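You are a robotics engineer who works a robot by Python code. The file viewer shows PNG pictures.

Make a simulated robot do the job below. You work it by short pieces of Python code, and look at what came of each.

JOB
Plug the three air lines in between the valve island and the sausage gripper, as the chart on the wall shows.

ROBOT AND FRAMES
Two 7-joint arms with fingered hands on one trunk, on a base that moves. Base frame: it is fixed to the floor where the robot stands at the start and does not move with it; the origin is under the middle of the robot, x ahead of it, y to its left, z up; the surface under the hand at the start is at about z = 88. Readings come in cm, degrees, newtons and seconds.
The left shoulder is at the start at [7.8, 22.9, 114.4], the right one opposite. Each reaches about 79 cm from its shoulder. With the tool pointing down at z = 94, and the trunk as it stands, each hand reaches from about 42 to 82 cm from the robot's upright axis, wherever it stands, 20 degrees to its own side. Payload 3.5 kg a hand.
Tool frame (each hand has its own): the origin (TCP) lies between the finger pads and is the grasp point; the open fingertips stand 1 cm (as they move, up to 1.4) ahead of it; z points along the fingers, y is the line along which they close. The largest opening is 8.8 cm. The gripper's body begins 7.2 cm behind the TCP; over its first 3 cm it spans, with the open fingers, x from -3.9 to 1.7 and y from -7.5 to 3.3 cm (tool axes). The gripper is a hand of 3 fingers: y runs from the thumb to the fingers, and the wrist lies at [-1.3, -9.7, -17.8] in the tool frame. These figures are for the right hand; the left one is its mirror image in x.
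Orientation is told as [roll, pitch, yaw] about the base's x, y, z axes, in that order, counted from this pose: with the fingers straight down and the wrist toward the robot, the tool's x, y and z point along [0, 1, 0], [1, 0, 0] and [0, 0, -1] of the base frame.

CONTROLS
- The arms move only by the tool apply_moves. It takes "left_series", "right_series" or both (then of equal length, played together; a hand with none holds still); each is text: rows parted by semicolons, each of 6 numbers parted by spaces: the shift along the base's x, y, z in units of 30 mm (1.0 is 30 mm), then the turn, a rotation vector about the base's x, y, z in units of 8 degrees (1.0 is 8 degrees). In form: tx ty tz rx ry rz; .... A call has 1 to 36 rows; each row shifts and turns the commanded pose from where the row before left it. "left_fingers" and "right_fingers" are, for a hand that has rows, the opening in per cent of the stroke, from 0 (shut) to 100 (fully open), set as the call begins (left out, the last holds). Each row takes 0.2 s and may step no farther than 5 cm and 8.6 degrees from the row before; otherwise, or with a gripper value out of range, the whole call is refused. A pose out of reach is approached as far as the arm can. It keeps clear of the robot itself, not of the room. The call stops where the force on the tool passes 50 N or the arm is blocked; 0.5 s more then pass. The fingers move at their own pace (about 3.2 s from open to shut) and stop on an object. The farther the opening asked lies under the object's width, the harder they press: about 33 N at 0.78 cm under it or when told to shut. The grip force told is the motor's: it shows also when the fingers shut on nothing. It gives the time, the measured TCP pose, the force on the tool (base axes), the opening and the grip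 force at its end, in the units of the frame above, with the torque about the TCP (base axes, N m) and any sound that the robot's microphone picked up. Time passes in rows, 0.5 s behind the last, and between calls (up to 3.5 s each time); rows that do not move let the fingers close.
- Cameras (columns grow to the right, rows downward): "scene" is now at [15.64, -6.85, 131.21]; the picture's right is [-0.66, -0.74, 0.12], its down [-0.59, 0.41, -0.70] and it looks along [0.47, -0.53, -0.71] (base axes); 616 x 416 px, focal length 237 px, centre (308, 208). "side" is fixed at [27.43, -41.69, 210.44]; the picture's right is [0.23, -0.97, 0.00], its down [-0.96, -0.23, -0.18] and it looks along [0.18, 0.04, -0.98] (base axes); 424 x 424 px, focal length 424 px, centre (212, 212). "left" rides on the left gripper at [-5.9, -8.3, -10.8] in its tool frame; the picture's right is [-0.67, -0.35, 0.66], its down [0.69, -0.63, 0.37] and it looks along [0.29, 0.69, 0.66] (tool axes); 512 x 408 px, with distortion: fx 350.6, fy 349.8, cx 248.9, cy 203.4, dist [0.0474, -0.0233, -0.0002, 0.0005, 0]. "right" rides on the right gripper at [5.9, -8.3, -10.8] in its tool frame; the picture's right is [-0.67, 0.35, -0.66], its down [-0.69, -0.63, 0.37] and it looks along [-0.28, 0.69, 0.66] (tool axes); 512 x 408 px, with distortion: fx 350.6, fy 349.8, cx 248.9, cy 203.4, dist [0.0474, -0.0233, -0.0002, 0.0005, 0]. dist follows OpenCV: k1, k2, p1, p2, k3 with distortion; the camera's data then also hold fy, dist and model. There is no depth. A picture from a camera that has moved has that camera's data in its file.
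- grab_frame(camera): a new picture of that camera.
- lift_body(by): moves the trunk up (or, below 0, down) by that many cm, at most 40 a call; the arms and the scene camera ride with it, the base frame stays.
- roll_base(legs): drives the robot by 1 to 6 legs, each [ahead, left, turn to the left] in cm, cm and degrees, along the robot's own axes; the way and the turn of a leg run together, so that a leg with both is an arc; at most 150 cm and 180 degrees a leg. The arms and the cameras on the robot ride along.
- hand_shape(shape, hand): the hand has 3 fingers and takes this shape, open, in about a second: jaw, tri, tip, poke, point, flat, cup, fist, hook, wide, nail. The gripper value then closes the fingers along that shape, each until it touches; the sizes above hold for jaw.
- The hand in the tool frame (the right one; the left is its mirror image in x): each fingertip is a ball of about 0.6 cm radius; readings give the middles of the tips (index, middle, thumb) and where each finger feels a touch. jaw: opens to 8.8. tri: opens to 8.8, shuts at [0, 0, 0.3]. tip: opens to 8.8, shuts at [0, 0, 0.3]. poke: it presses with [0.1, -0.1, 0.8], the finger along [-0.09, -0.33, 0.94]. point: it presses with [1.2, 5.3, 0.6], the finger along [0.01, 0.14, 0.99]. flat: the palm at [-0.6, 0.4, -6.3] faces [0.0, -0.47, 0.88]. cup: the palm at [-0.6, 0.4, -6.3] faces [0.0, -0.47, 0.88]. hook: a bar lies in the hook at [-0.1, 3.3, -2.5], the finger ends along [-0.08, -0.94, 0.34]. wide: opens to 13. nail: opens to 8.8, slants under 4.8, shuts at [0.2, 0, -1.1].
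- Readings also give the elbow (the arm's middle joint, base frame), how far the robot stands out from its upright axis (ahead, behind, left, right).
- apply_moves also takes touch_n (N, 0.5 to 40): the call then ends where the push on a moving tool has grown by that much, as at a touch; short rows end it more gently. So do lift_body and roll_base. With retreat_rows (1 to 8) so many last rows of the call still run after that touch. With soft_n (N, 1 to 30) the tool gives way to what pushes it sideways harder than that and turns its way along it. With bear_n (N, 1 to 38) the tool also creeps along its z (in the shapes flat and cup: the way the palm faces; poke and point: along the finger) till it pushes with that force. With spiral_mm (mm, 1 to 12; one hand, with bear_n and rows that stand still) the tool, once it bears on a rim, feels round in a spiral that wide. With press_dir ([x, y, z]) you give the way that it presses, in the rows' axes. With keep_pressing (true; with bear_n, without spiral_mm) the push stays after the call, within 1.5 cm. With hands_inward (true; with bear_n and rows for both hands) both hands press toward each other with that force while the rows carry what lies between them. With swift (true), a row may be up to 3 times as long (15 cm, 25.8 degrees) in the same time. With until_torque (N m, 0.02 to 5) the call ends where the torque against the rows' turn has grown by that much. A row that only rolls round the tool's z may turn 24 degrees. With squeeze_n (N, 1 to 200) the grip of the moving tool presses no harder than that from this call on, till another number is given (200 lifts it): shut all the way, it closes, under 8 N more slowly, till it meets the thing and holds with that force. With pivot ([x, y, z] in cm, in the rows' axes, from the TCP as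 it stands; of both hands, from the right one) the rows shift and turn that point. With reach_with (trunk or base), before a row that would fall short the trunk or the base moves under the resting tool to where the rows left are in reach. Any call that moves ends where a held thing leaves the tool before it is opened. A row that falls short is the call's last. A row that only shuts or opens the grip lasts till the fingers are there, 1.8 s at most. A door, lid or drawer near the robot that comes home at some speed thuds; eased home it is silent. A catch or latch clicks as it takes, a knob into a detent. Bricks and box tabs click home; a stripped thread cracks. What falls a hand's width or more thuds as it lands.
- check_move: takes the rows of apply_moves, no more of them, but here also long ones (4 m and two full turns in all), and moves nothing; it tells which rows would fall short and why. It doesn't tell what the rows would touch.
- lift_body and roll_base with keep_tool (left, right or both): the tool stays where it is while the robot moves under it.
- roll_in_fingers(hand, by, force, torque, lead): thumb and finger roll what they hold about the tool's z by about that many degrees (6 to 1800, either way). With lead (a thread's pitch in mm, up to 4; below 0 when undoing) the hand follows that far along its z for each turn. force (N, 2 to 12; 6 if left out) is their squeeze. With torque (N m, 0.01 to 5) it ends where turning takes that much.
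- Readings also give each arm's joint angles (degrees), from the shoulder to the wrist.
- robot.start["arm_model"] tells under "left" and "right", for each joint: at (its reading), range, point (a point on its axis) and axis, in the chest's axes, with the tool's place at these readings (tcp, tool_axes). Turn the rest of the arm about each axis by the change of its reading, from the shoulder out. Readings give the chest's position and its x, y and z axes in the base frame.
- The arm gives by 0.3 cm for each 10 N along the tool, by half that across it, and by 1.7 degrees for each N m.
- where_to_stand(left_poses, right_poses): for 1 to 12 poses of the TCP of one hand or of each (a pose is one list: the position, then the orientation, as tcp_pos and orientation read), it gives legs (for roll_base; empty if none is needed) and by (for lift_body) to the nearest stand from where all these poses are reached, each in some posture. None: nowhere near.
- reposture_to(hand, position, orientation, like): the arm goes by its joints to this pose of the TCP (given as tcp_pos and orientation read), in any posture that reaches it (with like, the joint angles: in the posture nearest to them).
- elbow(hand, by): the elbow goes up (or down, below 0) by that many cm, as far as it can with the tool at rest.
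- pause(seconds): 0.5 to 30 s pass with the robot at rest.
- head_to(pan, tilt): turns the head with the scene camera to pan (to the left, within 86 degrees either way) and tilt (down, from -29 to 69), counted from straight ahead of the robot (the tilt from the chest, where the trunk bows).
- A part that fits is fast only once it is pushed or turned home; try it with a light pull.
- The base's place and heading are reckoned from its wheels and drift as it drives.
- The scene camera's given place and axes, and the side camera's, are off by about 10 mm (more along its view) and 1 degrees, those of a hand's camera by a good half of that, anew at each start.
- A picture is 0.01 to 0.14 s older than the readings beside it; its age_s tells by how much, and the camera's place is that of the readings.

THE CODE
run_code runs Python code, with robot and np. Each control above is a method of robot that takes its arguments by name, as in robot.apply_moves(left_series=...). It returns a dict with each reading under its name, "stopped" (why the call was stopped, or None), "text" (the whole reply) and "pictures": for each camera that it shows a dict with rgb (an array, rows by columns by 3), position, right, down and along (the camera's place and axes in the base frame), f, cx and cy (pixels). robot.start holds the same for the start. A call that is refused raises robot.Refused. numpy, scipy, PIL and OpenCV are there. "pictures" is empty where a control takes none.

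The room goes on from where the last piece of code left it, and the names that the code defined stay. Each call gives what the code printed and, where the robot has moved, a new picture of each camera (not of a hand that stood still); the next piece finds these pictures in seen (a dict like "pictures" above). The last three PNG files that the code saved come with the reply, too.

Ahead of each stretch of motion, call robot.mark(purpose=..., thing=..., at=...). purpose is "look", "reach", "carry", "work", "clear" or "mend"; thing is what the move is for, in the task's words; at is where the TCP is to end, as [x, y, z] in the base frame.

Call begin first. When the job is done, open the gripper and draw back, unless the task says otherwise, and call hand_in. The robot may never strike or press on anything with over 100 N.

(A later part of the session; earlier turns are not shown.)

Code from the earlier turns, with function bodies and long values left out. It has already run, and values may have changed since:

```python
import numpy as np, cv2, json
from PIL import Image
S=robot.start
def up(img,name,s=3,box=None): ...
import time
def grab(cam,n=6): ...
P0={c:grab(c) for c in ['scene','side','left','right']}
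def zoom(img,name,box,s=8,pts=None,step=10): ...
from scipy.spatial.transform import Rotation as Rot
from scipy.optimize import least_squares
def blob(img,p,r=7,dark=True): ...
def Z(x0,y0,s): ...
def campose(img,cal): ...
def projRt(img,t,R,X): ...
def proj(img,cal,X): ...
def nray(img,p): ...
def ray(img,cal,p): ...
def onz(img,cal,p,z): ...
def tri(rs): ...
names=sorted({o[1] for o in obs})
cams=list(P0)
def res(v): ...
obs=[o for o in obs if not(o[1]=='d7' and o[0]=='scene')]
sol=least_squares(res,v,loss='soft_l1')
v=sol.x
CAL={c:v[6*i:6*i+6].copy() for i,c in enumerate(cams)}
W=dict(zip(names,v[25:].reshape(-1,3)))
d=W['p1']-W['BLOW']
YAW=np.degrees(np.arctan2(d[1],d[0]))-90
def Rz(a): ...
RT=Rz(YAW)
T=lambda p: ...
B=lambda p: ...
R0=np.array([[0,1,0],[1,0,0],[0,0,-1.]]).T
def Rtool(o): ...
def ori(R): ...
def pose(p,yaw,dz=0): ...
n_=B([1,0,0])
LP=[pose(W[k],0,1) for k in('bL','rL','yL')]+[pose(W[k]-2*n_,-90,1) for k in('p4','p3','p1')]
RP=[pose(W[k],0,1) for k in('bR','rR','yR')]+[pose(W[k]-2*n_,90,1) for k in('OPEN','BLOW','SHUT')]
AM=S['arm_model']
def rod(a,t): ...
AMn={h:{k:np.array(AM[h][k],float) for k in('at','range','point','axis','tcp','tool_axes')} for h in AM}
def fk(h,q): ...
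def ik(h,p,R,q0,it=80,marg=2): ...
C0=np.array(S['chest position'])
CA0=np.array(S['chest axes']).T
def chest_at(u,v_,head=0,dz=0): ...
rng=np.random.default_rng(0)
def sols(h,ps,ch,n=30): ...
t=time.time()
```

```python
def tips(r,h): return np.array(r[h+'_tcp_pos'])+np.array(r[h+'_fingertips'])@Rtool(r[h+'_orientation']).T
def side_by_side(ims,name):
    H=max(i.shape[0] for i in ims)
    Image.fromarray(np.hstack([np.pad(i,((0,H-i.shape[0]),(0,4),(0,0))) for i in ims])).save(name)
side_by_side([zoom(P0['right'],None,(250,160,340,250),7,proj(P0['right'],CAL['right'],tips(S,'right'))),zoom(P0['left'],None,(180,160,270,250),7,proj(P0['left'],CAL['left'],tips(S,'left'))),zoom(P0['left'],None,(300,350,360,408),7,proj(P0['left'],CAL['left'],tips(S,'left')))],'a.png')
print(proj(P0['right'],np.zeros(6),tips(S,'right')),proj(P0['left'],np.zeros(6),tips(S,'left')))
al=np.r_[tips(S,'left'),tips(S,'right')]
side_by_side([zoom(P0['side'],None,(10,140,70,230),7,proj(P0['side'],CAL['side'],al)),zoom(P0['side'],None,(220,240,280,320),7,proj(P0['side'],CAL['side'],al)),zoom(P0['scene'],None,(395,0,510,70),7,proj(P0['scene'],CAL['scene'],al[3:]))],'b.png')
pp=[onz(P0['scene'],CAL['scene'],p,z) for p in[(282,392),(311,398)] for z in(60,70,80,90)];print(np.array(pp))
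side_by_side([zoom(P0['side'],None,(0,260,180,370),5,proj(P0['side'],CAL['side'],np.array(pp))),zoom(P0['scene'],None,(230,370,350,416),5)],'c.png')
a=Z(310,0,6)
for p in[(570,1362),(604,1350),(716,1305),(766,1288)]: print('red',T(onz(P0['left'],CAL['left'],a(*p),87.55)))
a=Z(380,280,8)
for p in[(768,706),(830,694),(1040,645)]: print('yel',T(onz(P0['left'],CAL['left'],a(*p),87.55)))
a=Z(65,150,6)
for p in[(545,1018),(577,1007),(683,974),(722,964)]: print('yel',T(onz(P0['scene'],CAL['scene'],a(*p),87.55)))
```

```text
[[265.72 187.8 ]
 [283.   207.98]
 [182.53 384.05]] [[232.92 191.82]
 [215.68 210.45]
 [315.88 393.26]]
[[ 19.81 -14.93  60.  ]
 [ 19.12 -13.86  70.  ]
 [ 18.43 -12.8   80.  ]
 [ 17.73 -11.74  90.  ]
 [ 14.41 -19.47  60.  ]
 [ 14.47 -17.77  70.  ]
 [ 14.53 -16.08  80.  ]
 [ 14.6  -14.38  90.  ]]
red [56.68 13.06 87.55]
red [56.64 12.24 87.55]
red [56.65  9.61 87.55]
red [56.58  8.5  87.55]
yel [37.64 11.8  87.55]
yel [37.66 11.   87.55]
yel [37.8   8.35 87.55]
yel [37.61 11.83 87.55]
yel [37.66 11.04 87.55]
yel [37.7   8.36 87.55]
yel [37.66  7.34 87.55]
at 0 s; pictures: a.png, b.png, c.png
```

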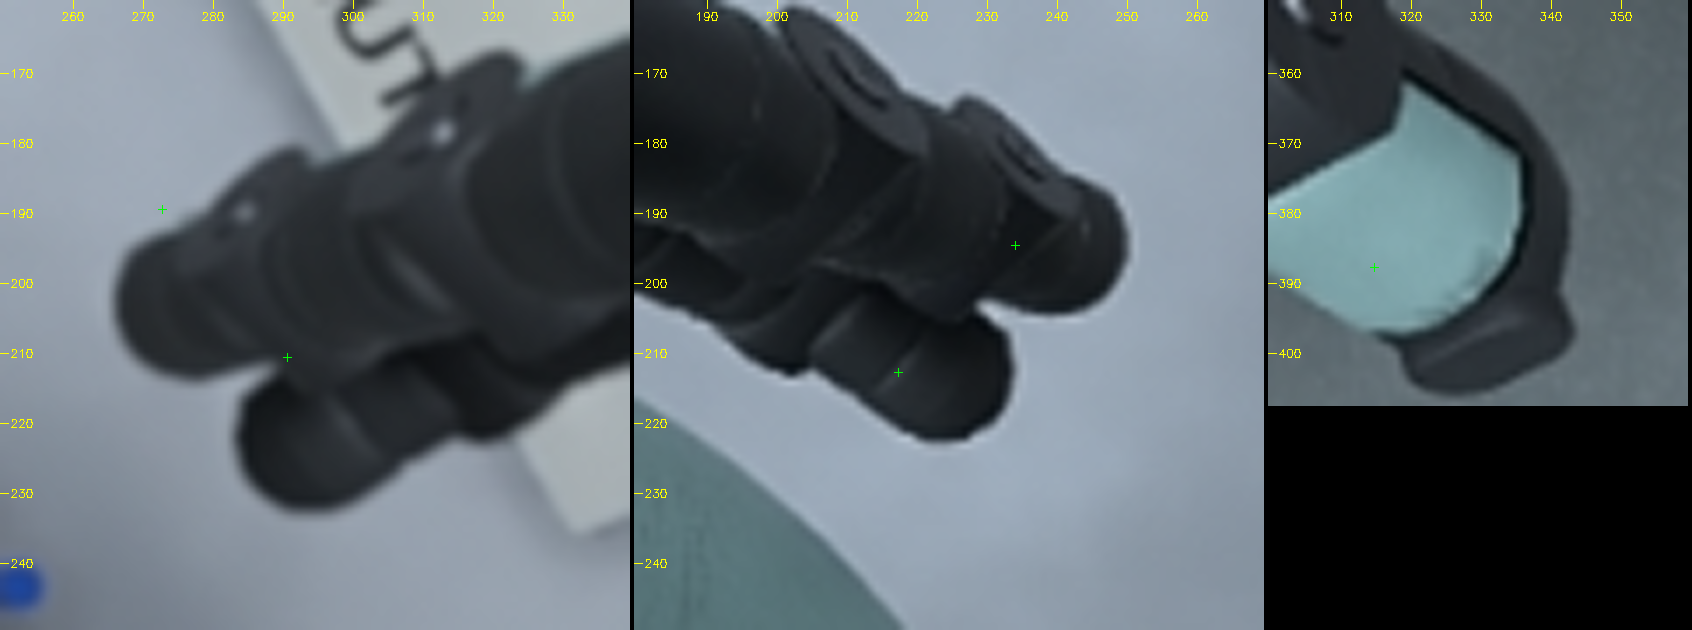

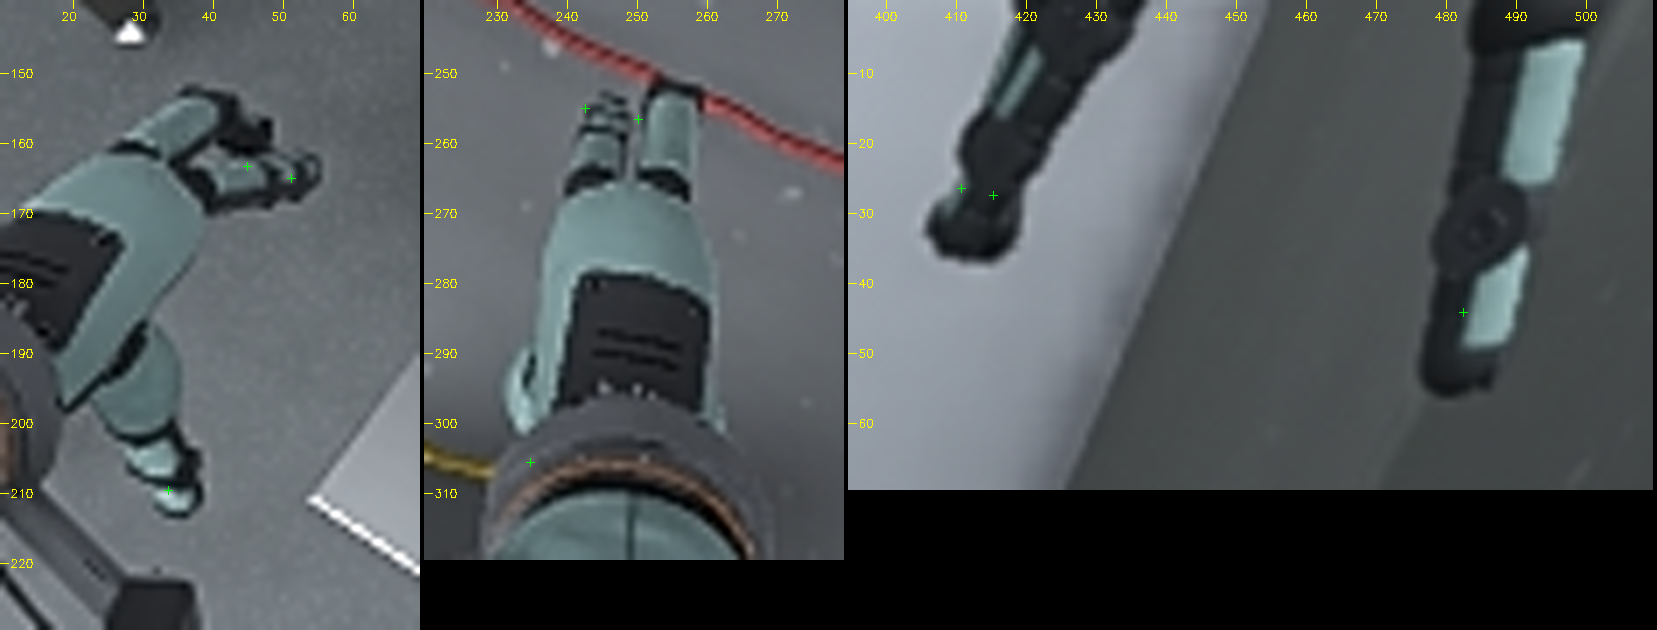

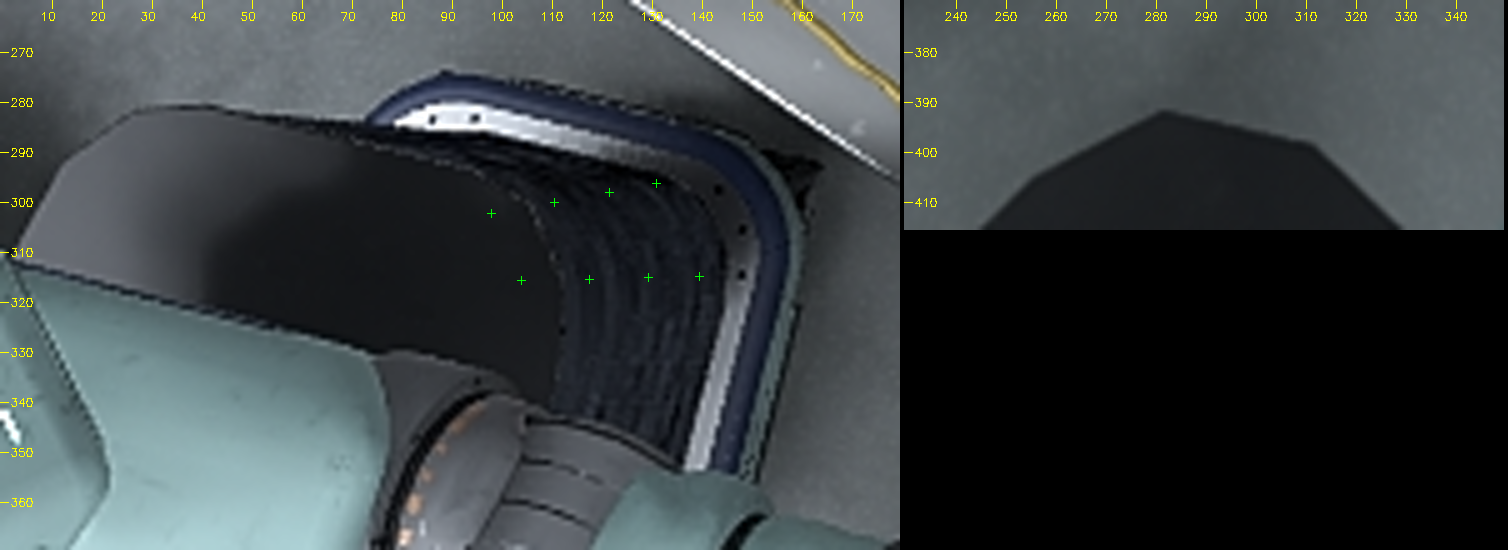

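```python
IM={};OB=[];FIX=[]   # images, observations of room points, observations of known points
for c in cams: IM[c+'0']=dict(P0[c],cam=c,stand=0)
OB=[(c+'0',n,p,s) for c,n,p,s in obs]
tr,tl=tips(S,'right'),tips(S,'left')
FIX=[('right0',tr[0],(276.5,203),2.),('right0',tr[1],(294,222.5),2.),('left0',tl[0],(239.5,194),2.),('left0',tl[1],(223.5,212.5),2.),('scene0',tr[0],(411.5,31.5),1.5),('scene0',tr[2],(481.5,51),1.5)]
ST={0:np.zeros(3)};TZ=v[24]
def toS(X,st,off=None):
    o=ST[st] if off is None else off
    c=np.array([55,-40,0.]);return (np.array(X)-c)@Rz(o[2]).T+c+[o[0],o[1],0]
def BA(show=True):
    global CAL,W,TZ
    nm=sorted({o[1] for o in OB});sts=[k for k in ST if k!=0];ns=len(sts)
    for n in nm:
        if n not in W:
            oo=[o for o in OB if o[1]==n];W[n]=tri([ray(IM[o[0]],CAL[IM[o[0]]['cam']],o[2]) for o in oo])
    idx={n:i for i,n in enumerate(nm)}
    fl=[idx[n] for n in nm if n[0] in 'td' or n in('vBL','vBR','gBL','gBR')]
    pz=[idx[n] for n in('p1','p2','p3','p4','p5','OPEN','SHUT','BLOW')]
    G={k:([idx[o[1]] for o in OB if o[0]==k],np.array([o[2] for o in OB if o[0]==k]),np.array([o[3] for o in OB if o[0]==k])) for k in IM}
    def rs(v):
        cal={c:v[6*i:6*i+6] for i,c in enumerate(cams)};so={0:np.zeros(3),**{k:v[25+3*i:28+3*i] for i,k in enumerate(sts)}};X=v[25+3*ns:].reshape(-1,3);r=[]
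        for k,(ii,pp,ss) in G.items():
            im=IM[k]
            if len(ii): r.append(((proj(im,cal[im['cam']],toS(X[ii],0,so[im['stand']]))-pp)/ss[:,None]).ravel())
        for k,x,p,s in FIX: r.append((proj(IM[k],cal[IM[k]['cam']],x)-p)/s)
        for c in cams: r.append(cal[c]/((1 if c in('scene','side') else .6)*np.array([.7,.7,1.2,.6,.6,.6])))
        for k in sts: r.append(so[k]/3)
        r.append((X[fl,2]-v[24])/.05);r.append((X[pz,2]-X[pz,2].mean())/.02)
        return np.concatenate(r)
    x0=np.r_[np.ravel([CAL[c] for c in cams]),TZ,np.ravel([ST[k] for k in sts]),np.ravel([W[n] for n in nm])]
    s=least_squares(rs,x0,loss='soft_l1',f_scale=1.5);v=s.x
    CAL={c:v[6*i:6*i+6].copy() for i,c in enumerate(cams)};TZ=v[24]
    for i,k in enumerate(sts): ST[k]=v[25+3*i:28+3*i].copy()
    W.update(zip(nm,v[25+3*ns:].reshape(-1,3)))
    if show:
        print(CAL,'table',round(TZ,2),ST)
        sd=np.sqrt(np.diag(np.linalg.pinv(s.jac.T@s.jac)));print('sd table',sd[24],'sd p4',sd[25+3*ns+3*idx['p4']:][:3])
        for k,n,p,sg in OB:
            e=proj(IM[k],CAL[IM[k]['cam']],toS(W[n],IM[k]['stand']))-p
            if np.linalg.norm(e)>2.5*sg: print('  big',k,n,e)
        print('fix',[(k,np.round(proj(IM[k],CAL[IM[k]['cam']],x)-p,1)) for k,x,p,sg in FIX])
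BA()
for n in('p1','p4','OPEN','bL','bR','rL','rR','yL','yR','tFL','tBL','cBL'): print(n,T(W[n]))
th=np.radians(YAW);goal=B([10,-19.5,0])[:2]
V=np.array([[np.sin(th),-(1-np.cos(th))],[1-np.cos(th),np.sin(th)]])/th
leg=np.linalg.solve(V,goal);print(goal,leg)
robot.mark(purpose='reach',thing='blue air line',at=[float(x) for x in W['bR']])
r=robot.roll_base(legs=[[float(leg[0]),float(leg[1]),float(YAW)]]);print(r['text'])
robot.mark(purpose='look',thing='valve island and sausage gripper',at=r['right_tcp_pos'])
r=robot.head_to(pan=0,tilt=30);print(r['stopped'])
```

```text
{'scene': array([ 0.83, -0.48, -0.66,  0.12, -0.29, -0.21]), 'side': array([-0.38, -0.47,  0.53, -0.01,  0.05,  0.14]), 'left': array([-0.3 , -0.06, -0.88,  0.16, -0.11,  0.22]), 'right': array([-0.47, -0.68,  0.37,  0.22, -0.12, -0.02])} table 88.1 {0: array([0., 0., 0.])}
sd table 0.3756802344437536 sd p4 [0.27 0.14 0.32]
fix [('right0', array([-0.2, -0.6])), ('right0', array([-0.3,  0.1])), ('left0', array([0.4, 0.4])), ('left0', array([-0.2, -0.3])), ('scene0', array([-0.6,  0. ])), ('scene0', array([ 0.3, -1.1]))]
p1 [66.01  2.04 93.03]
p4 [ 66.02 -10.55  93.03]
OPEN [ 66.05 -31.13  93.03]
bL [79.78 17.55 88.74]
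bR [ 80.62 -52.01  88.89]
rL [56.06 10.87 88.93]
rR [ 56.11 -58.71  89.05]
yL [37.47  9.65 88.87]
yR [ 39.79 -59.81  89.01]
tFL [34.27 22.16 88.1 ]
tBL [83.73 22.26 88.09]
cBL [ 84.02  -0.   107.77]
[  2.68 -21.75] [  6.47 -21.06]
time_s: 2.3
left_tcp_pos: [39.69, -37.82, 126.4]
left_orientation: [0.1, 0.1, -19.6]
left_wrist_force: [0.5, -0.6, 0.5]
left_ft_torque: [-0.01, 0.02, 0.01]
left_width: 8.75
left_gripper_force: 0.1
left_shape: jaw
left_fingertips: [[-0.56, 4.82, 0.22], [0.88, 4.91, 0.32], [0.07, -5.02, 0.1]]
left_joint angles: [152.7, 44.5, -84.7, 92.5, 143.3, -110.0, 116.0]
left_elbow: [35.06, -5.18, 138.87]
right_tcp_pos: [16.35, -76.0, 127.9]
right_orientation: [-0.1, 0.0, -19.4]
right_wrist_force: [-0.2, 1.4, 0.0]
right_ft_torque: [-0.02, -0.02, 0.01]
right_width: 8.78
right_gripper_force: 0.1
right_shape: jaw
right_fingertips: [[0.59, 4.89, 0.19], [-0.91, 4.94, 0.32], [-0.01, -4.91, 0.15]]
right_joint angles: [-22.3, 103.8, 94.1, 92.5, 162.7, -148.3, 77.0]
right_elbow: [-7.7, -73.32, 120.71]
trunk travel left (down, up): [-19.5, 26.0]
robot x, y, heading: [2.91, -21.39, -19.6]
stands out: [46.8, 24.4, 31.4, 58.9]
chest position: [5.09, -22.64, 111.59]
chest axes: [[0.9274, -0.3279, -0.1798], [0.3338, 0.9426, 0.0025], [0.1686, -0.0623, 0.9837]]
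head pan, tilt: [-42.2, 37.5]
None
at 4 s; pictures: scene, right, left, side
```

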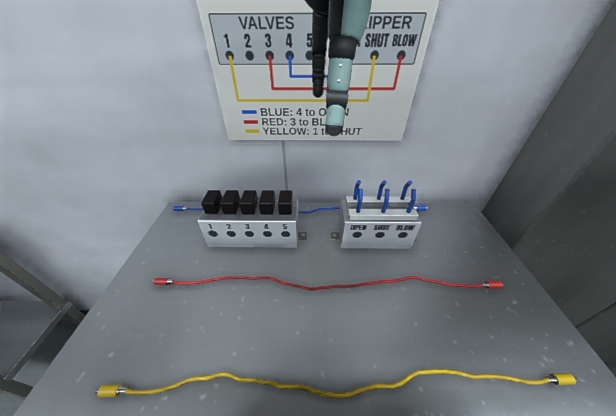

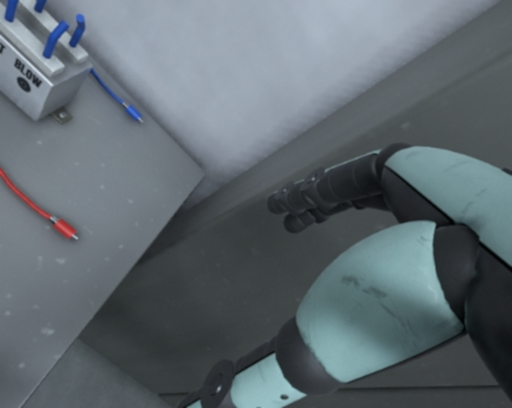

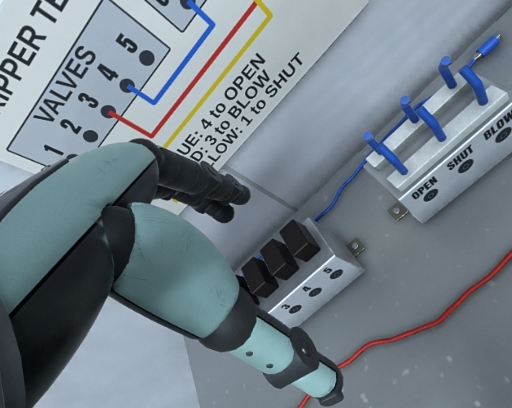

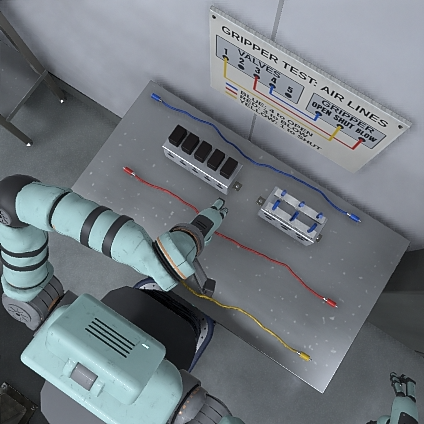

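```python
LAST=r
P1={c:grab(c,4) for c in ['scene','left','right','side']}
print(P1['side']['position'])
ST[1]=np.zeros(3);STAND=1
PORTS=['p1','p2','p3','p4','p5','OPEN','SHUT','BLOW']
def cmask(rgb,col):
    a=rgb.astype(np.float32);R_,G_,B_=a[...,0],a[...,1],a[...,2]
    return {'b':B_-(R_+G_)/2-12,'r':R_-(G_+B_)/2+8,'y':(R_+G_)/2-B_+10}[col]
def plugc(img,cal,X,col):
    p=proj(img,cal,X);t,R=campose(img,cal);k=img['f']/((X-t)@R[:,2]);r=int(3.2*k);s=6
    x0=max(0,int(p[0])-r);y0=max(0,int(p[1])-r)
    c=cv2.resize(cmask(img['rgb'][y0:y0+2*r,x0:x0+2*r],col),None,fx=s,fy=s,interpolation=cv2.INTER_CUBIC)
    m=(c>.42*np.percentile(c,99)).astype(np.uint8);kk=int(1.1*k*s)|1
    m=cv2.morphologyEx(m,cv2.MORPH_OPEN,cv2.getStructuringElement(cv2.MORPH_ELLIPSE,(kk,kk)))
    n,lab,stt,cen=cv2.connectedComponentsWithStats(m);i=1+np.argmax(stt[1:,4])
    return (cen[i]+.5)/s+[x0-.5,y0-.5]
def addports(key,which,shift=(0,0)):
    im=IM[key];out=[]
    for n in which:
        X=toS(W[n],im['stand']);p=proj(im,CAL[im['cam']],X)+shift;t,R=campose(im,CAL[im['cam']]);k=im['f']/((X-t)@R[:,2])
        if n in PORTS:
            q,e=blob(im,p,int(1.6*k)+1);q,e=blob(im,q,int(1.5*k)+1);sg=.25+k*.01
        else: q=plugc(im,CAL[im['cam']],X,n[0]);e=0;sg=.5+k*.02
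        print(key,n,p,q-p,e);OB.append((key,n,q,sg));out.append(q)
    return np.array(out)
for c in('scene','left','right'): IM[c+'1']=dict(P1[c],cam=c,stand=1)
q=addports('scene1',PORTS+['bL','rL','rR','yL','yR']);zoom(P1['scene'],'a.png',(80,60,600,416),3,q)
q=addports('left1',['p3','p4','p5','OPEN','SHUT','bR']);zoom(P1['left'],'b.png',(260,20,512,340),4,q)
q=addports('right1',['BLOW','bR','rR']);zoom(P1['right'],'c.png',(0,0,260,400),3,q)
```

```text
[ 27.43 -41.69 210.44]
scene1 p1 [214.57 232.94] [-2.03  0.2 ] [5.48 9.31]
scene1 p2 [232.78 233.11] [-1.97  0.25] [5.39 9.05]
scene1 p3 [250.9  233.29] [-1.94  0.16] [5.5 8.8]
scene1 p4 [269.09 233.48] [-2.04  0.03] [5.55 8.78]
scene1 p5 [287.32 233.65] [-2.13 -0.05] [5.54 8.73]
scene1 OPEN [358.94 234.33] [-2.29  0.02] [5.65 8.93]
scene1 SHUT [381.76 234.56] [-2.33 -0.08] [5.47 9.21]
scene1 BLOW [404.66 234.79] [-2.34 -0.22] [5.36 9.32]
scene1 bL [179.81 207.73] [-2.58 -0.14] 0
scene1 rL [162.77 280.53] [-3.12  0.37] 0
scene1 rR [497.84 284.52] [-2.8  -0.27] 0
scene1 yL [111.34 389.99] [-4.22  0.7 ] 0
scene1 yR [568.41 379.98] [-3.04 -1.15] 0
left1 p3 [295.42 305.62] [-0.64  3.11] [ 6.19 13.66]
left1 p4 [315.71 288.59] [-0.95  3.13] [ 6.5  14.08]
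left1 p5 [337.02 270.73] [-1.07  3.08] [ 6.8  14.62]
left1 OPEN [432.55 191.53] [-2.18  3.19] [ 7.84 17.33]
left1 SHUT [467.86 162.51] [-2.59  3.18] [ 8.18 18.89]
left1 bR [491.22  42.47] [-2.71  2.69] 0
right1 BLOW [25.16 86.43] [-1.81 -2.42] [ 8.51 17.98]
right1 bR [134.95 115.26] [-2.02 -3.08] 0
right1 rR [ 66.89 231.84] [-2.65 -3.61] 0
at 4 s; pictures: a.png, b.png, c.png
```

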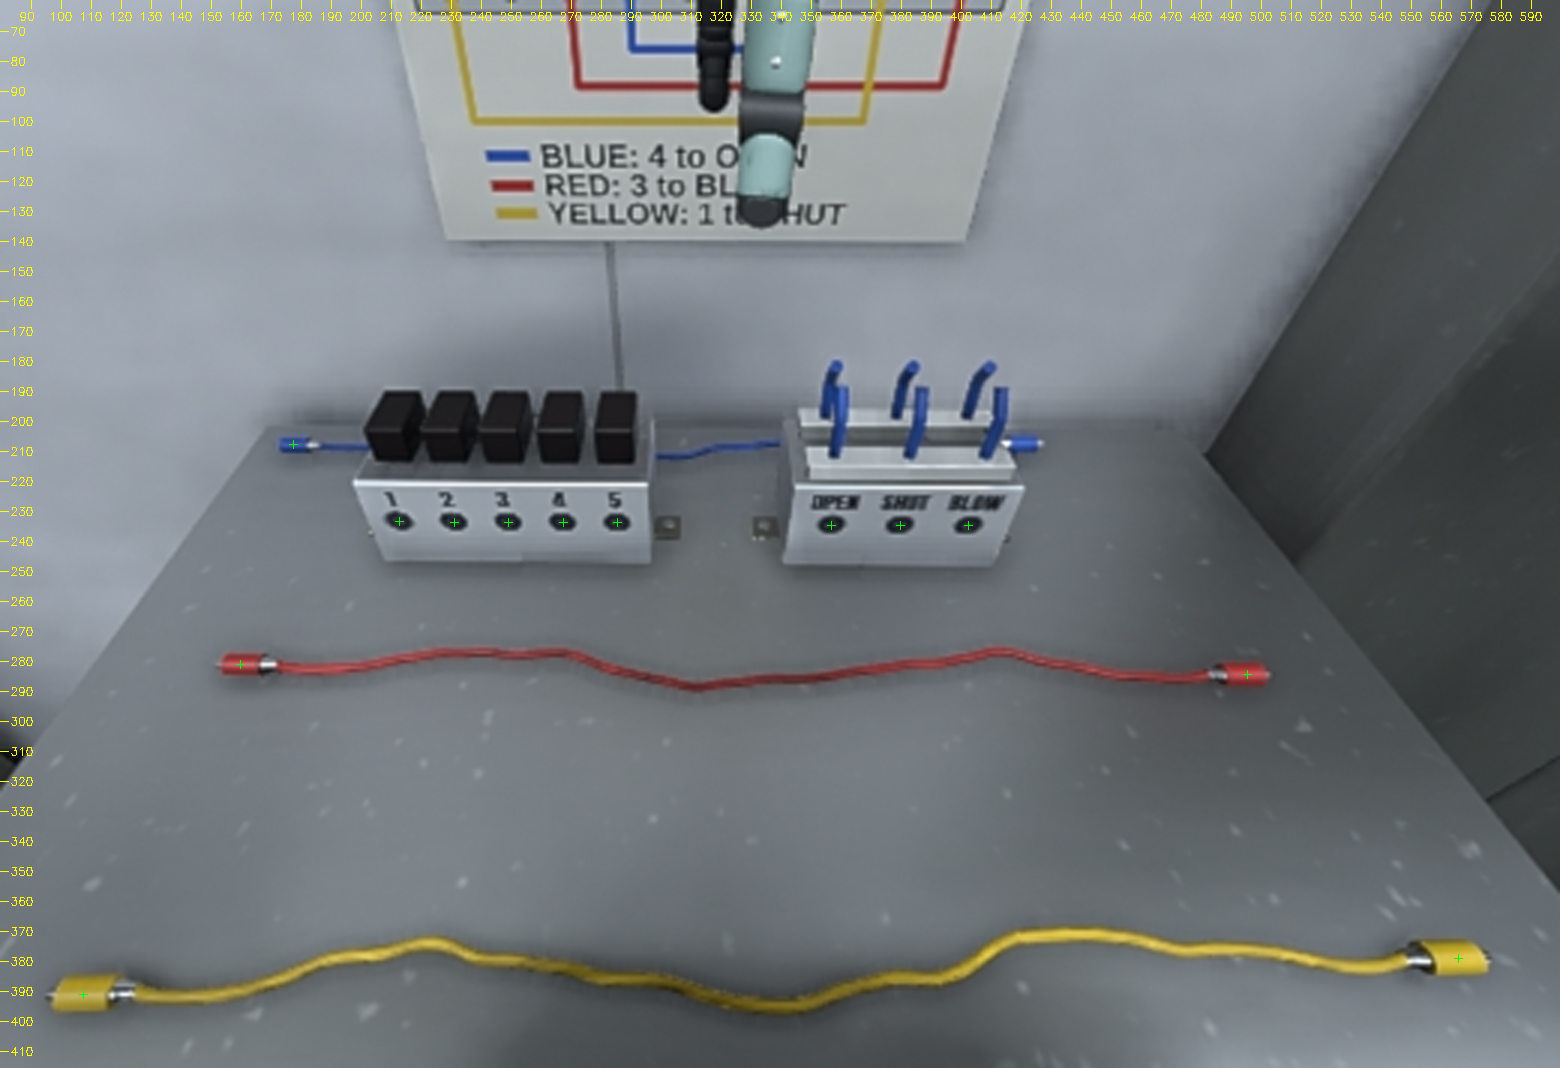

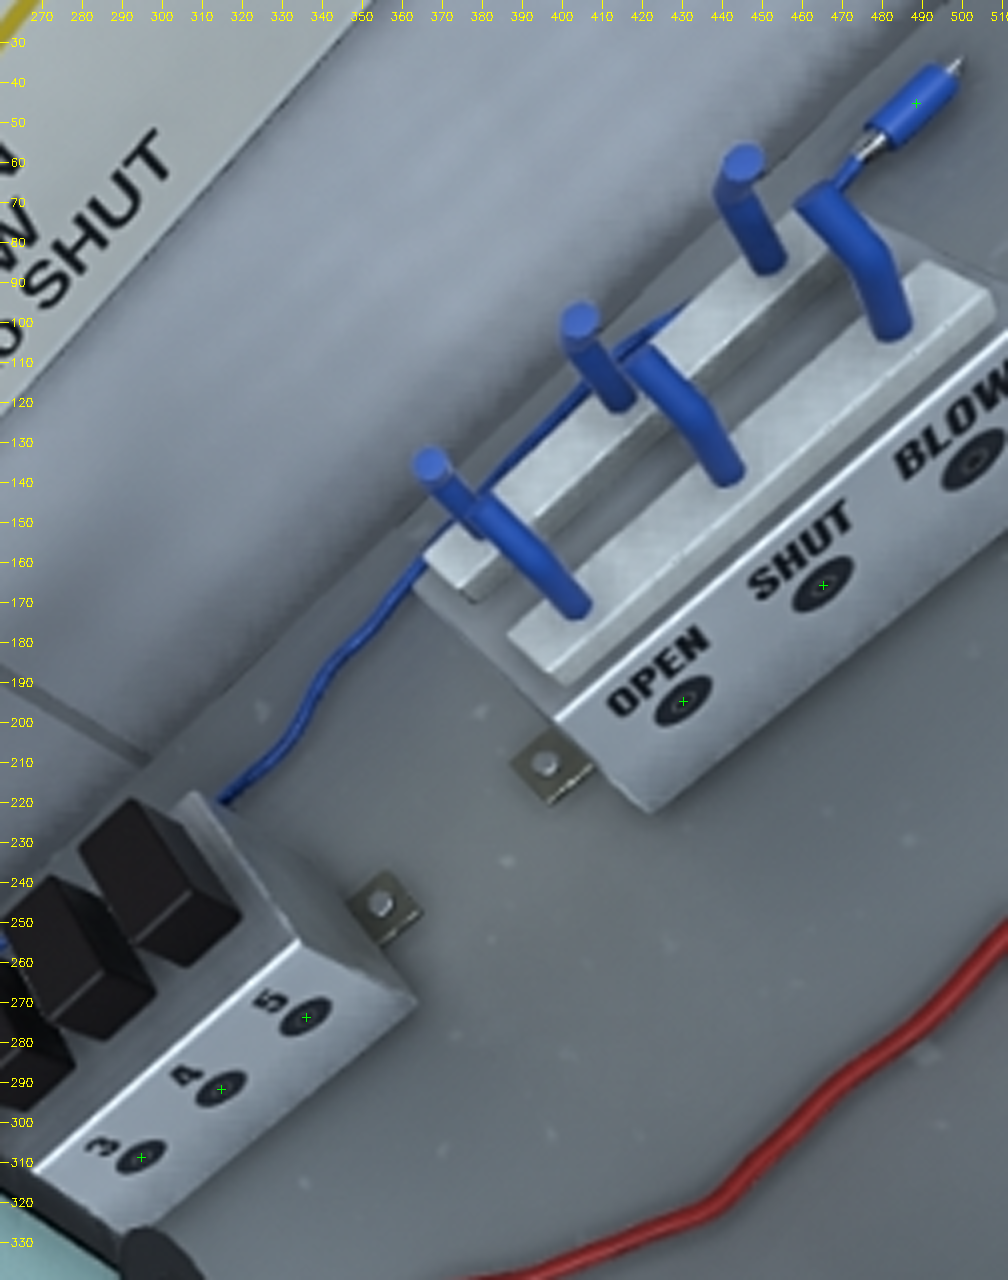

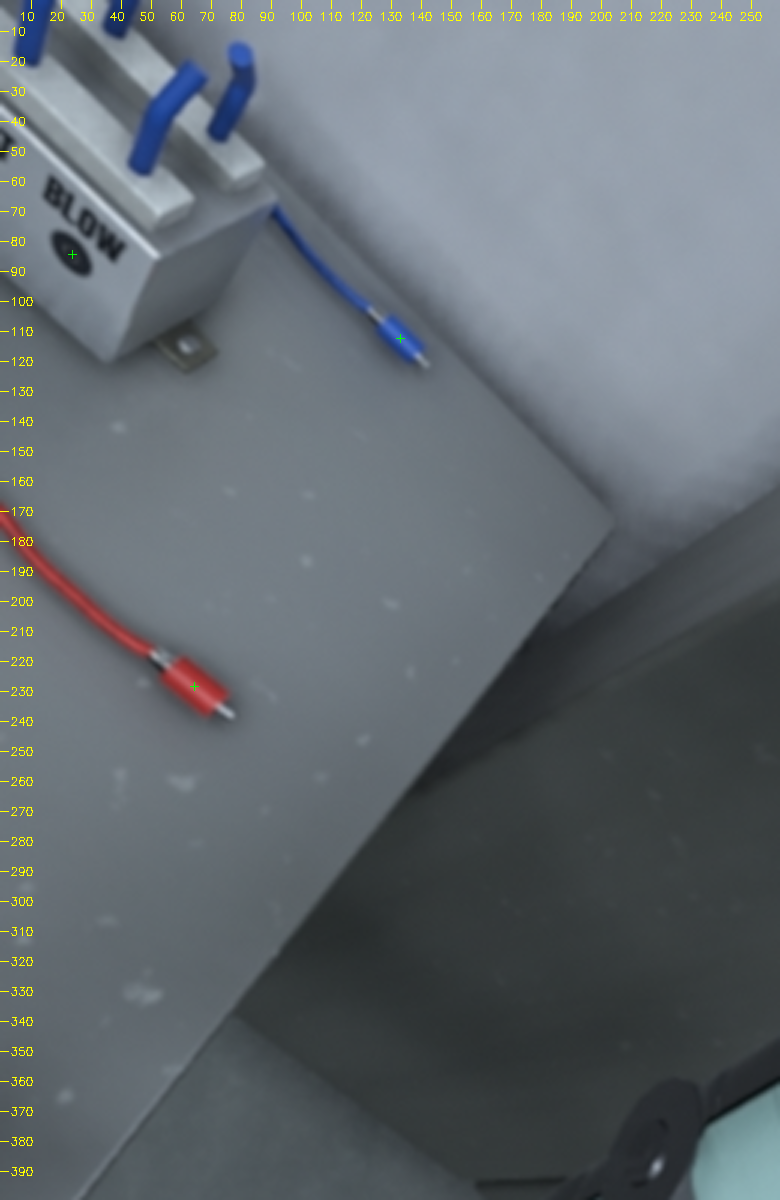

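```python
BA()
def setframe():
    global YAW,RT,Wc
    Wc={n:toS(W[n],STAND) for n in W}
    d=Wc['p1']-Wc['BLOW'];YAW=np.degrees(np.arctan2(d[1],d[0]))-90;RT=Rz(YAW)
setframe();print(YAW)
for n in PORTS+['bL','bR','rL','rR','yL','yR','tFL','tBL','cBL','cBR']: print(n,T(Wc[n]))
seam=[('scene1',(283,142)),('scene1',(286.6,188)),('scene0',(247,111)),('scene0',(248.3,134)),('side0',(249,139)),('side0',(254.5,114)),('right0',(178,139)),('right0',(199,119)),('left1',(261,187.5)),('left1',(296,208.5))]
A=[];b=[]
for k,p in seam:
    t,d=ray(IM[k],CAL[IM[k]['cam']],p)
    if IM[k]['stand']==0: d=toS(t+d,1)-toS(t,1);t=toS(t,1)
    t,d=T(t),T(d);n=np.array([-d[1],d[0]]);n/=np.linalg.norm(n);A.append(n);b.append(n@t[:2])
x=np.linalg.lstsq(np.array(A),np.array(b),rcond=None)[0];print('seam',x,np.array(A)@x-b)
from scipy.interpolate import CubicSpline,PchipInterpolator
def RTool(h,turn=0,lean=0,back=0):
    # turn: 0 at pick-up, 90 at the ports; lean: hand leans toward the hose; back: hand leans to the thumb's side
    sg=1 if h=='right' else -1
    return RT@Rz(sg*turn)@Rot.from_euler('y',-back,degrees=True).as_matrix()@Rot.from_euler('x',-sg*lean,degrees=True).as_matrix()@R0
def cur(h): return np.array(LAST[h+'_tcp_pos']),Rtool(LAST[h+'_orientation'])
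def plan(ways,step=4.0,astep=7.5,n=None,start=None,ease=True):
    # ways: {hand:[(table pos,R),...]} same count
    dense={};K=len(next(iter(ways.values())));seg=np.zeros(K);pts={}
    for h,w in ways.items():
        p0,Q0=(start or {}).get(h) or cur(h)
        P=np.array([T(p0)]+[np.array(x[0],float) for x in w]);Qs=[Q0]+[x[1] for x in w]
        rv=np.array([np.degrees(Rot.from_matrix(Q@Q0.T).as_rotvec()) for Q in Qs]);pts[h]=(P,rv)
        seg=np.maximum(seg,np.maximum(np.linalg.norm(np.diff(P,axis=0),axis=1)/step,np.linalg.norm(np.diff(rv,axis=0),axis=1)/astep))
    s=np.r_[0,np.cumsum(seg+1e-3)];ss=np.linspace(0,s[-1],400);dl=np.zeros(399);F={}
    for h,(P,rv) in pts.items():
        F[h]=PchipInterpolator(s,np.c_[P,rv]);D=np.diff(F[h](ss),axis=0)
        dl=np.maximum(dl,np.maximum(np.linalg.norm(D[:,:3],axis=1)/step,np.linalg.norm(D[:,3:],axis=1)/astep))
    L=np.r_[0,np.cumsum(dl+1e-9)];N=n or max(1,int(np.ceil(L[-1]+(1 if ease and L[-1]>1 else 0))))
    w=np.ones(N)
    if ease and N>2: w[0]=w[-1]=.5
    si=np.interp(np.r_[0,np.cumsum(w)]/w.sum()*L[-1],L,ss);out={}
    for h in ways:
        Y=F[h](si);rows=[]
        for i in range(N):
            dr=(Rot.from_rotvec(np.radians(Y[i+1,3:]))*Rot.from_rotvec(np.radians(Y[i,3:])).inv()).as_rotvec()
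            rows.append(' '.join('%.4f'%x for x in np.r_[B(Y[i+1,:3]-Y[i,:3])/3,np.degrees(dr)/8]))
        out[h+'_series']='; '.join(rows)
    return out
def show(r=None):
    r=r or LAST;print('t',r['time_s'],'stopped:',r['stopped'],{k:v for k,v in r.items() if k not in S})
    for h in('left','right'):
        print(h,T(r[h+'_tcp_pos']),np.array(r[h+'_orientation'])-[0,0,YAW],'F',T(r[h+'_wrist_force']),'M',T(r[h+'_ft_torque']),'w',r[h+'_width'],'g',r[h+'_gripper_force'],'q',np.round(r[h+'_joint angles']),'tips',r[h+'_fingertips'])
def go(kw,**k):
    global LAST
    LAST=robot.apply_moves(**kw,**k);show();return LAST
for h in('left','right'): print(h,T(RTool(h,0,10,0)[:,2]),T(RTool(h,0,0,10)[:,2]),T(RTool(h,90,10,0)[:,2]))
bL,bR=T(Wc['bL']),T(Wc['bR'])
kw=plan({'left':[((62,10,112),RTool('left',0,6,8)),(bL+[-5,-1,9],RTool('left',0,10,12))],'right':[((60,-58,114),RTool('right',0,6,8)),(bR+[-5,-1,9],RTool('right',0,10,12))]})
print(len(kw['left_series'].split(';')),robot.check_move(**kw)['text'])
```

```text
{'scene': array([ 0.68, -0.46, -0.76,  0.01, -0.18, -0.18]), 'side': array([-0.36, -0.58,  0.43, -0.07,  0.  ,  0.28]), 'left': array([-0.27, -0.09, -0.9 ,  0.17, -0.22,  0.48]), 'right': array([-0.47, -0.73,  0.35,  0.11, -0.21,  0.  ])} table 87.97 {0: array([0., 0., 0.]), 1: array([0.12, 0.5 , 0.23])}
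sd table 0.2681552907987174 sd p4 [0.25 0.13 0.23]
fix [('right0', array([ 0.2, -0.4])), ('right0', array([0. , 0.2])), ('left0', array([0.5, 1.1])), ('left0', array([0.1, 0.4])), ('scene0', array([-0.4, -0.2])), ('scene0', array([ 0.4, -1.2]))]
-19.857425955525784
p1 [65.89  2.3  92.89]
p2 [65.88 -1.92 92.88]
p3 [65.87 -6.12 92.89]
p4 [ 65.86 -10.31  92.89]
p5 [ 65.86 -14.51  92.88]
OPEN [ 65.85 -30.93  92.89]
SHUT [ 65.84 -36.14  92.89]
BLOW [ 65.89 -41.38  92.88]
bL [79.68 17.8  88.69]
bR [ 80.24 -51.81  88.95]
rL [55.9  11.19 88.91]
rR [ 55.76 -58.42  89.12]
yL [37.28 10.01 88.95]
yR [ 39.41 -59.54  89.07]
tFL [34.15 22.58 87.97]
tBL [83.72 22.52 87.96]
cBL [ 83.95   0.22 107.63]
cBR [ 83.96 -42.58 107.65]
seam [ 85.18 -13.19] [ 0.02  0.1  -0.01 -0.05 -0.05 -0.21 -0.01 -0.06  0.11  0.17]
left [ 0.    0.17 -0.98] [ 0.17  0.   -0.98] [ 0.17  0.   -0.98]
right [-0.   -0.17 -0.98] [ 0.17  0.   -0.98] [ 0.17 -0.   -0.98]
17 every row is in reach
left fingertips at the last pose, as now bent (base frame): [[80.3, -11.5, 98.6], [80.9, -10.2, 98.7], [71.3, -7.8, 96.7]]
right fingertips at the last pose, as now bent (base frame): [[57.4, -76.4, 98.8], [57.0, -77.7, 99.0], [48.1, -73.5, 96.9]]
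at 4 s; pictures: scene, side
```

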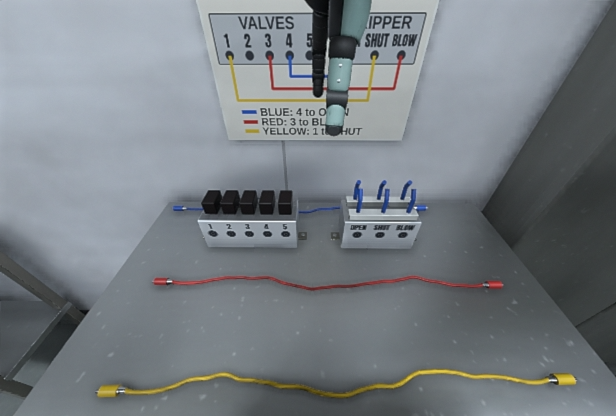

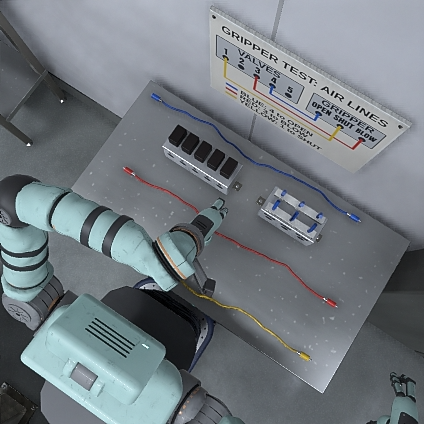

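```python
def cambox(img,a=1.3,b=1.3,z0=-2.4,z1=0):
    t,R=campose(img,np.zeros(6))
    return np.array([t]+[t+R@np.array([x,y,z]) for x in(-a,a) for y in(-b,b) for z in(z0,z1)])
side_by_side([zoom(P0['side'],None,(5,205,50,250),12,proj(P0['side'],CAL['side'],cambox(P0['left']))),zoom(P0['side'],None,(180,305,235,350),12,proj(P0['side'],CAL['side'],cambox(P0['right']))),zoom(P1['side'],None,(185,260,230,305),12,proj(P1['side'],CAL['side'],cambox(P1['left'])-[.12,.4,0]))],'a.png')
a=Z(260,20,4);b=Z(0,0,3)
def tri2(*o): return T(tri([ray(IM[k],CAL[IM[k]['cam']],p) for k,p in o]))
print('rear finger top',tri2(('left1',a(743,162)),('right1',b(240,52))))
print('front finger top',tri2(('left1',a(812,195)),('right1',b(198,70))))
print('front finger foot',tri2(('left1',a(893,328)),('right1',b(140,168))))
print('front rail end',tri2(('left1',a(990,292)),('right1',b(161,222))),tri2(('left1',a(940,258)),('right1',b(193,197))))
print('bR nipple',tri2(('left1',a(963,60)),('right1',b(429,367))),'collar end',tri2(('left1',a(856,158)),('right1',b(369,308))))
for lean,back,turn in[(10,5,0),(0,0,0),(5,0,10),(5,0,15),(8,3,20),(8,0,25)]:
    R=RTool('right',turn,lean,back);p=B(bR+[0,.5,.2]);c=p+R@[5.9,-8.3,-10.8];Rc=R@np.array([[-0.67,0.35,-0.66],[-0.69,-0.63,0.37],[-0.28,0.69,0.66]]).T
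    X=np.array([T(c+Rc@np.array([x,y,z])) for x in(-1.3,1.3) for y in(-1.3,1.3) for z in(-2.4,0)]);print(lean,back,turn,T(c),X[np.argmin(X[:,2])],X[np.argmax(X[:,1])])
```

```text
rear finger top [ 71.1  -41.62 103.9 ]
front finger top [ 68.72 -41.65 103.78]
front finger foot [ 67.68 -41.65  98.23]
front rail end [ 66.75 -43.72  97.77] [ 68.23 -43.69  98.56]
bR nipple [ 80.67 -53.99  88.43] collar end [ 80.4  -49.4   88.76]
10 5 0 [ 71.14 -43.62  98.  ] [ 69.98 -43.88  96.58] [ 69.78 -41.01  98.65]
0 0 0 [ 71.94 -45.41  99.95] [ 70.67 -45.43  98.61] [ 70.65 -42.97 101.15]
5 0 10 [ 70.89 -46.03  99.39] [ 69.66 -46.39  98.06] [ 69.17 -43.76 100.38]
5 0 15 [ 70.46 -46.87  99.39] [ 69.27 -47.34  98.06] [ 68.56 -44.75 100.38]
8 3 20 [ 69.46 -47.42  98.57] [ 68.4  -48.03  97.18] [ 67.32 -45.44  99.36]
8 0 25 [ 69.62 -48.16  99.02] [ 68.55 -48.89  97.7 ] [ 67.35 -46.36  99.88]
at 4 s; pictures: a.png
```

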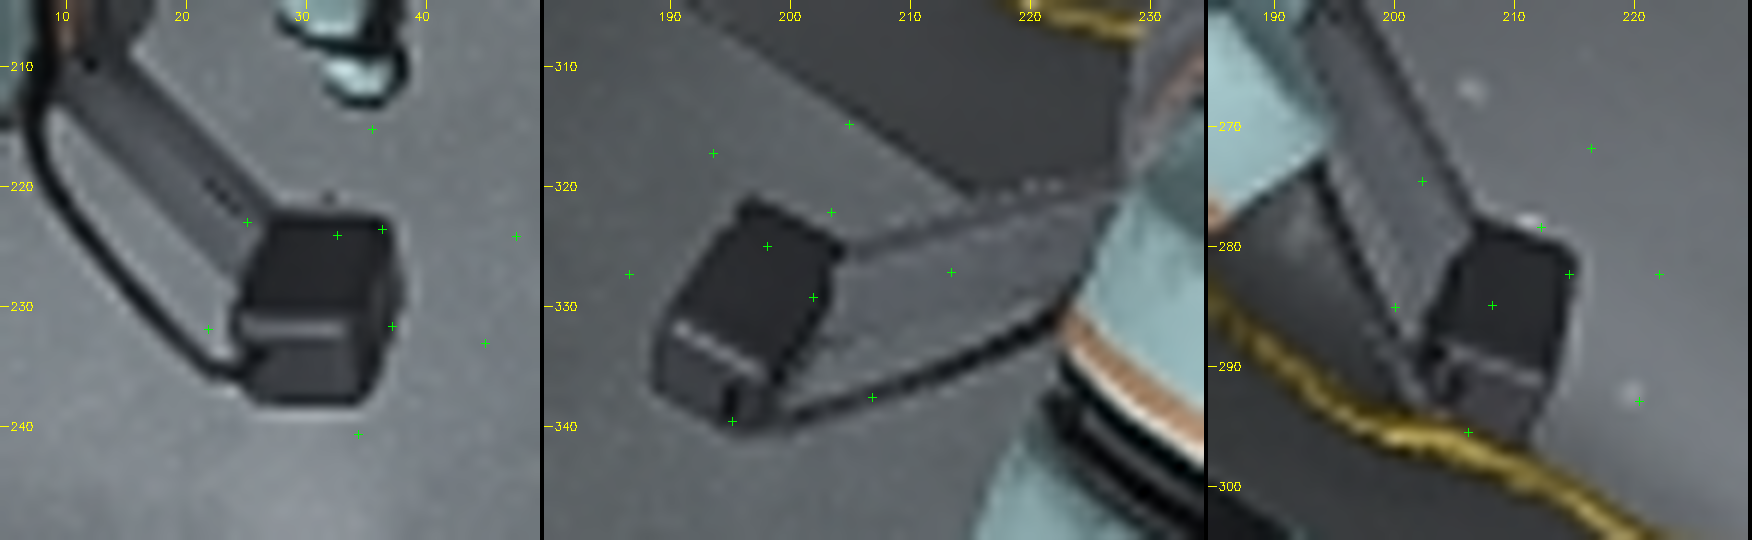

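```python
def toolgrid(img,cal,r,h,z,name=None,s=45,xr=(-6,9),yr=(-14,8)):
    xs=np.arange(xr[0],xr[1],1/s);ys=np.arange(yr[1],yr[0],-1/s);XX,YY=np.meshgrid(xs,ys);sg=1 if h=='right' else -1
    X=np.c_[sg*XX.ravel(),YY.ravel(),np.full(XX.size,z)]@Rtool(r[h+'_orientation']).T+r[h+'_tcp_pos']
    p=proj(img,cal,X).astype(np.float32).reshape(*XX.shape,2);b=cv2.remap(img['rgb'],p[...,0],p[...,1],cv2.INTER_CUBIC)
    for x in range(xr[0],xr[1]):
        cv2.putText(b,str(x),((x-xr[0])*s-5,12),0,.4,(255,255,0),1)
        for y in range(yr[0],yr[1]): cv2.circle(b,((x-xr[0])*s,(yr[1]-y)*s),1,(255,255,0),-1)
    for y in range(yr[0],yr[1]): cv2.putText(b,str(y),(3,(yr[1]-y)*s+4),0,.4,(255,255,0),1)
    return b
side_by_side([toolgrid(P0['side'],CAL['side'],S,'right',-4),toolgrid(P0['side'],CAL['side'],S,'right',-11)],'a.png')
L1=dict(LAST);L1['left_tcp_pos']=np.array(LAST['left_tcp_pos'])-[.11,.44,0]
side_by_side([toolgrid(P1['side'],CAL['side'],L1,'left',-4),toolgrid(P1['side'],CAL['side'],L1,'left',-11)],'b.png')
```

```text
at 4 s; pictures: a.png, b.png
```

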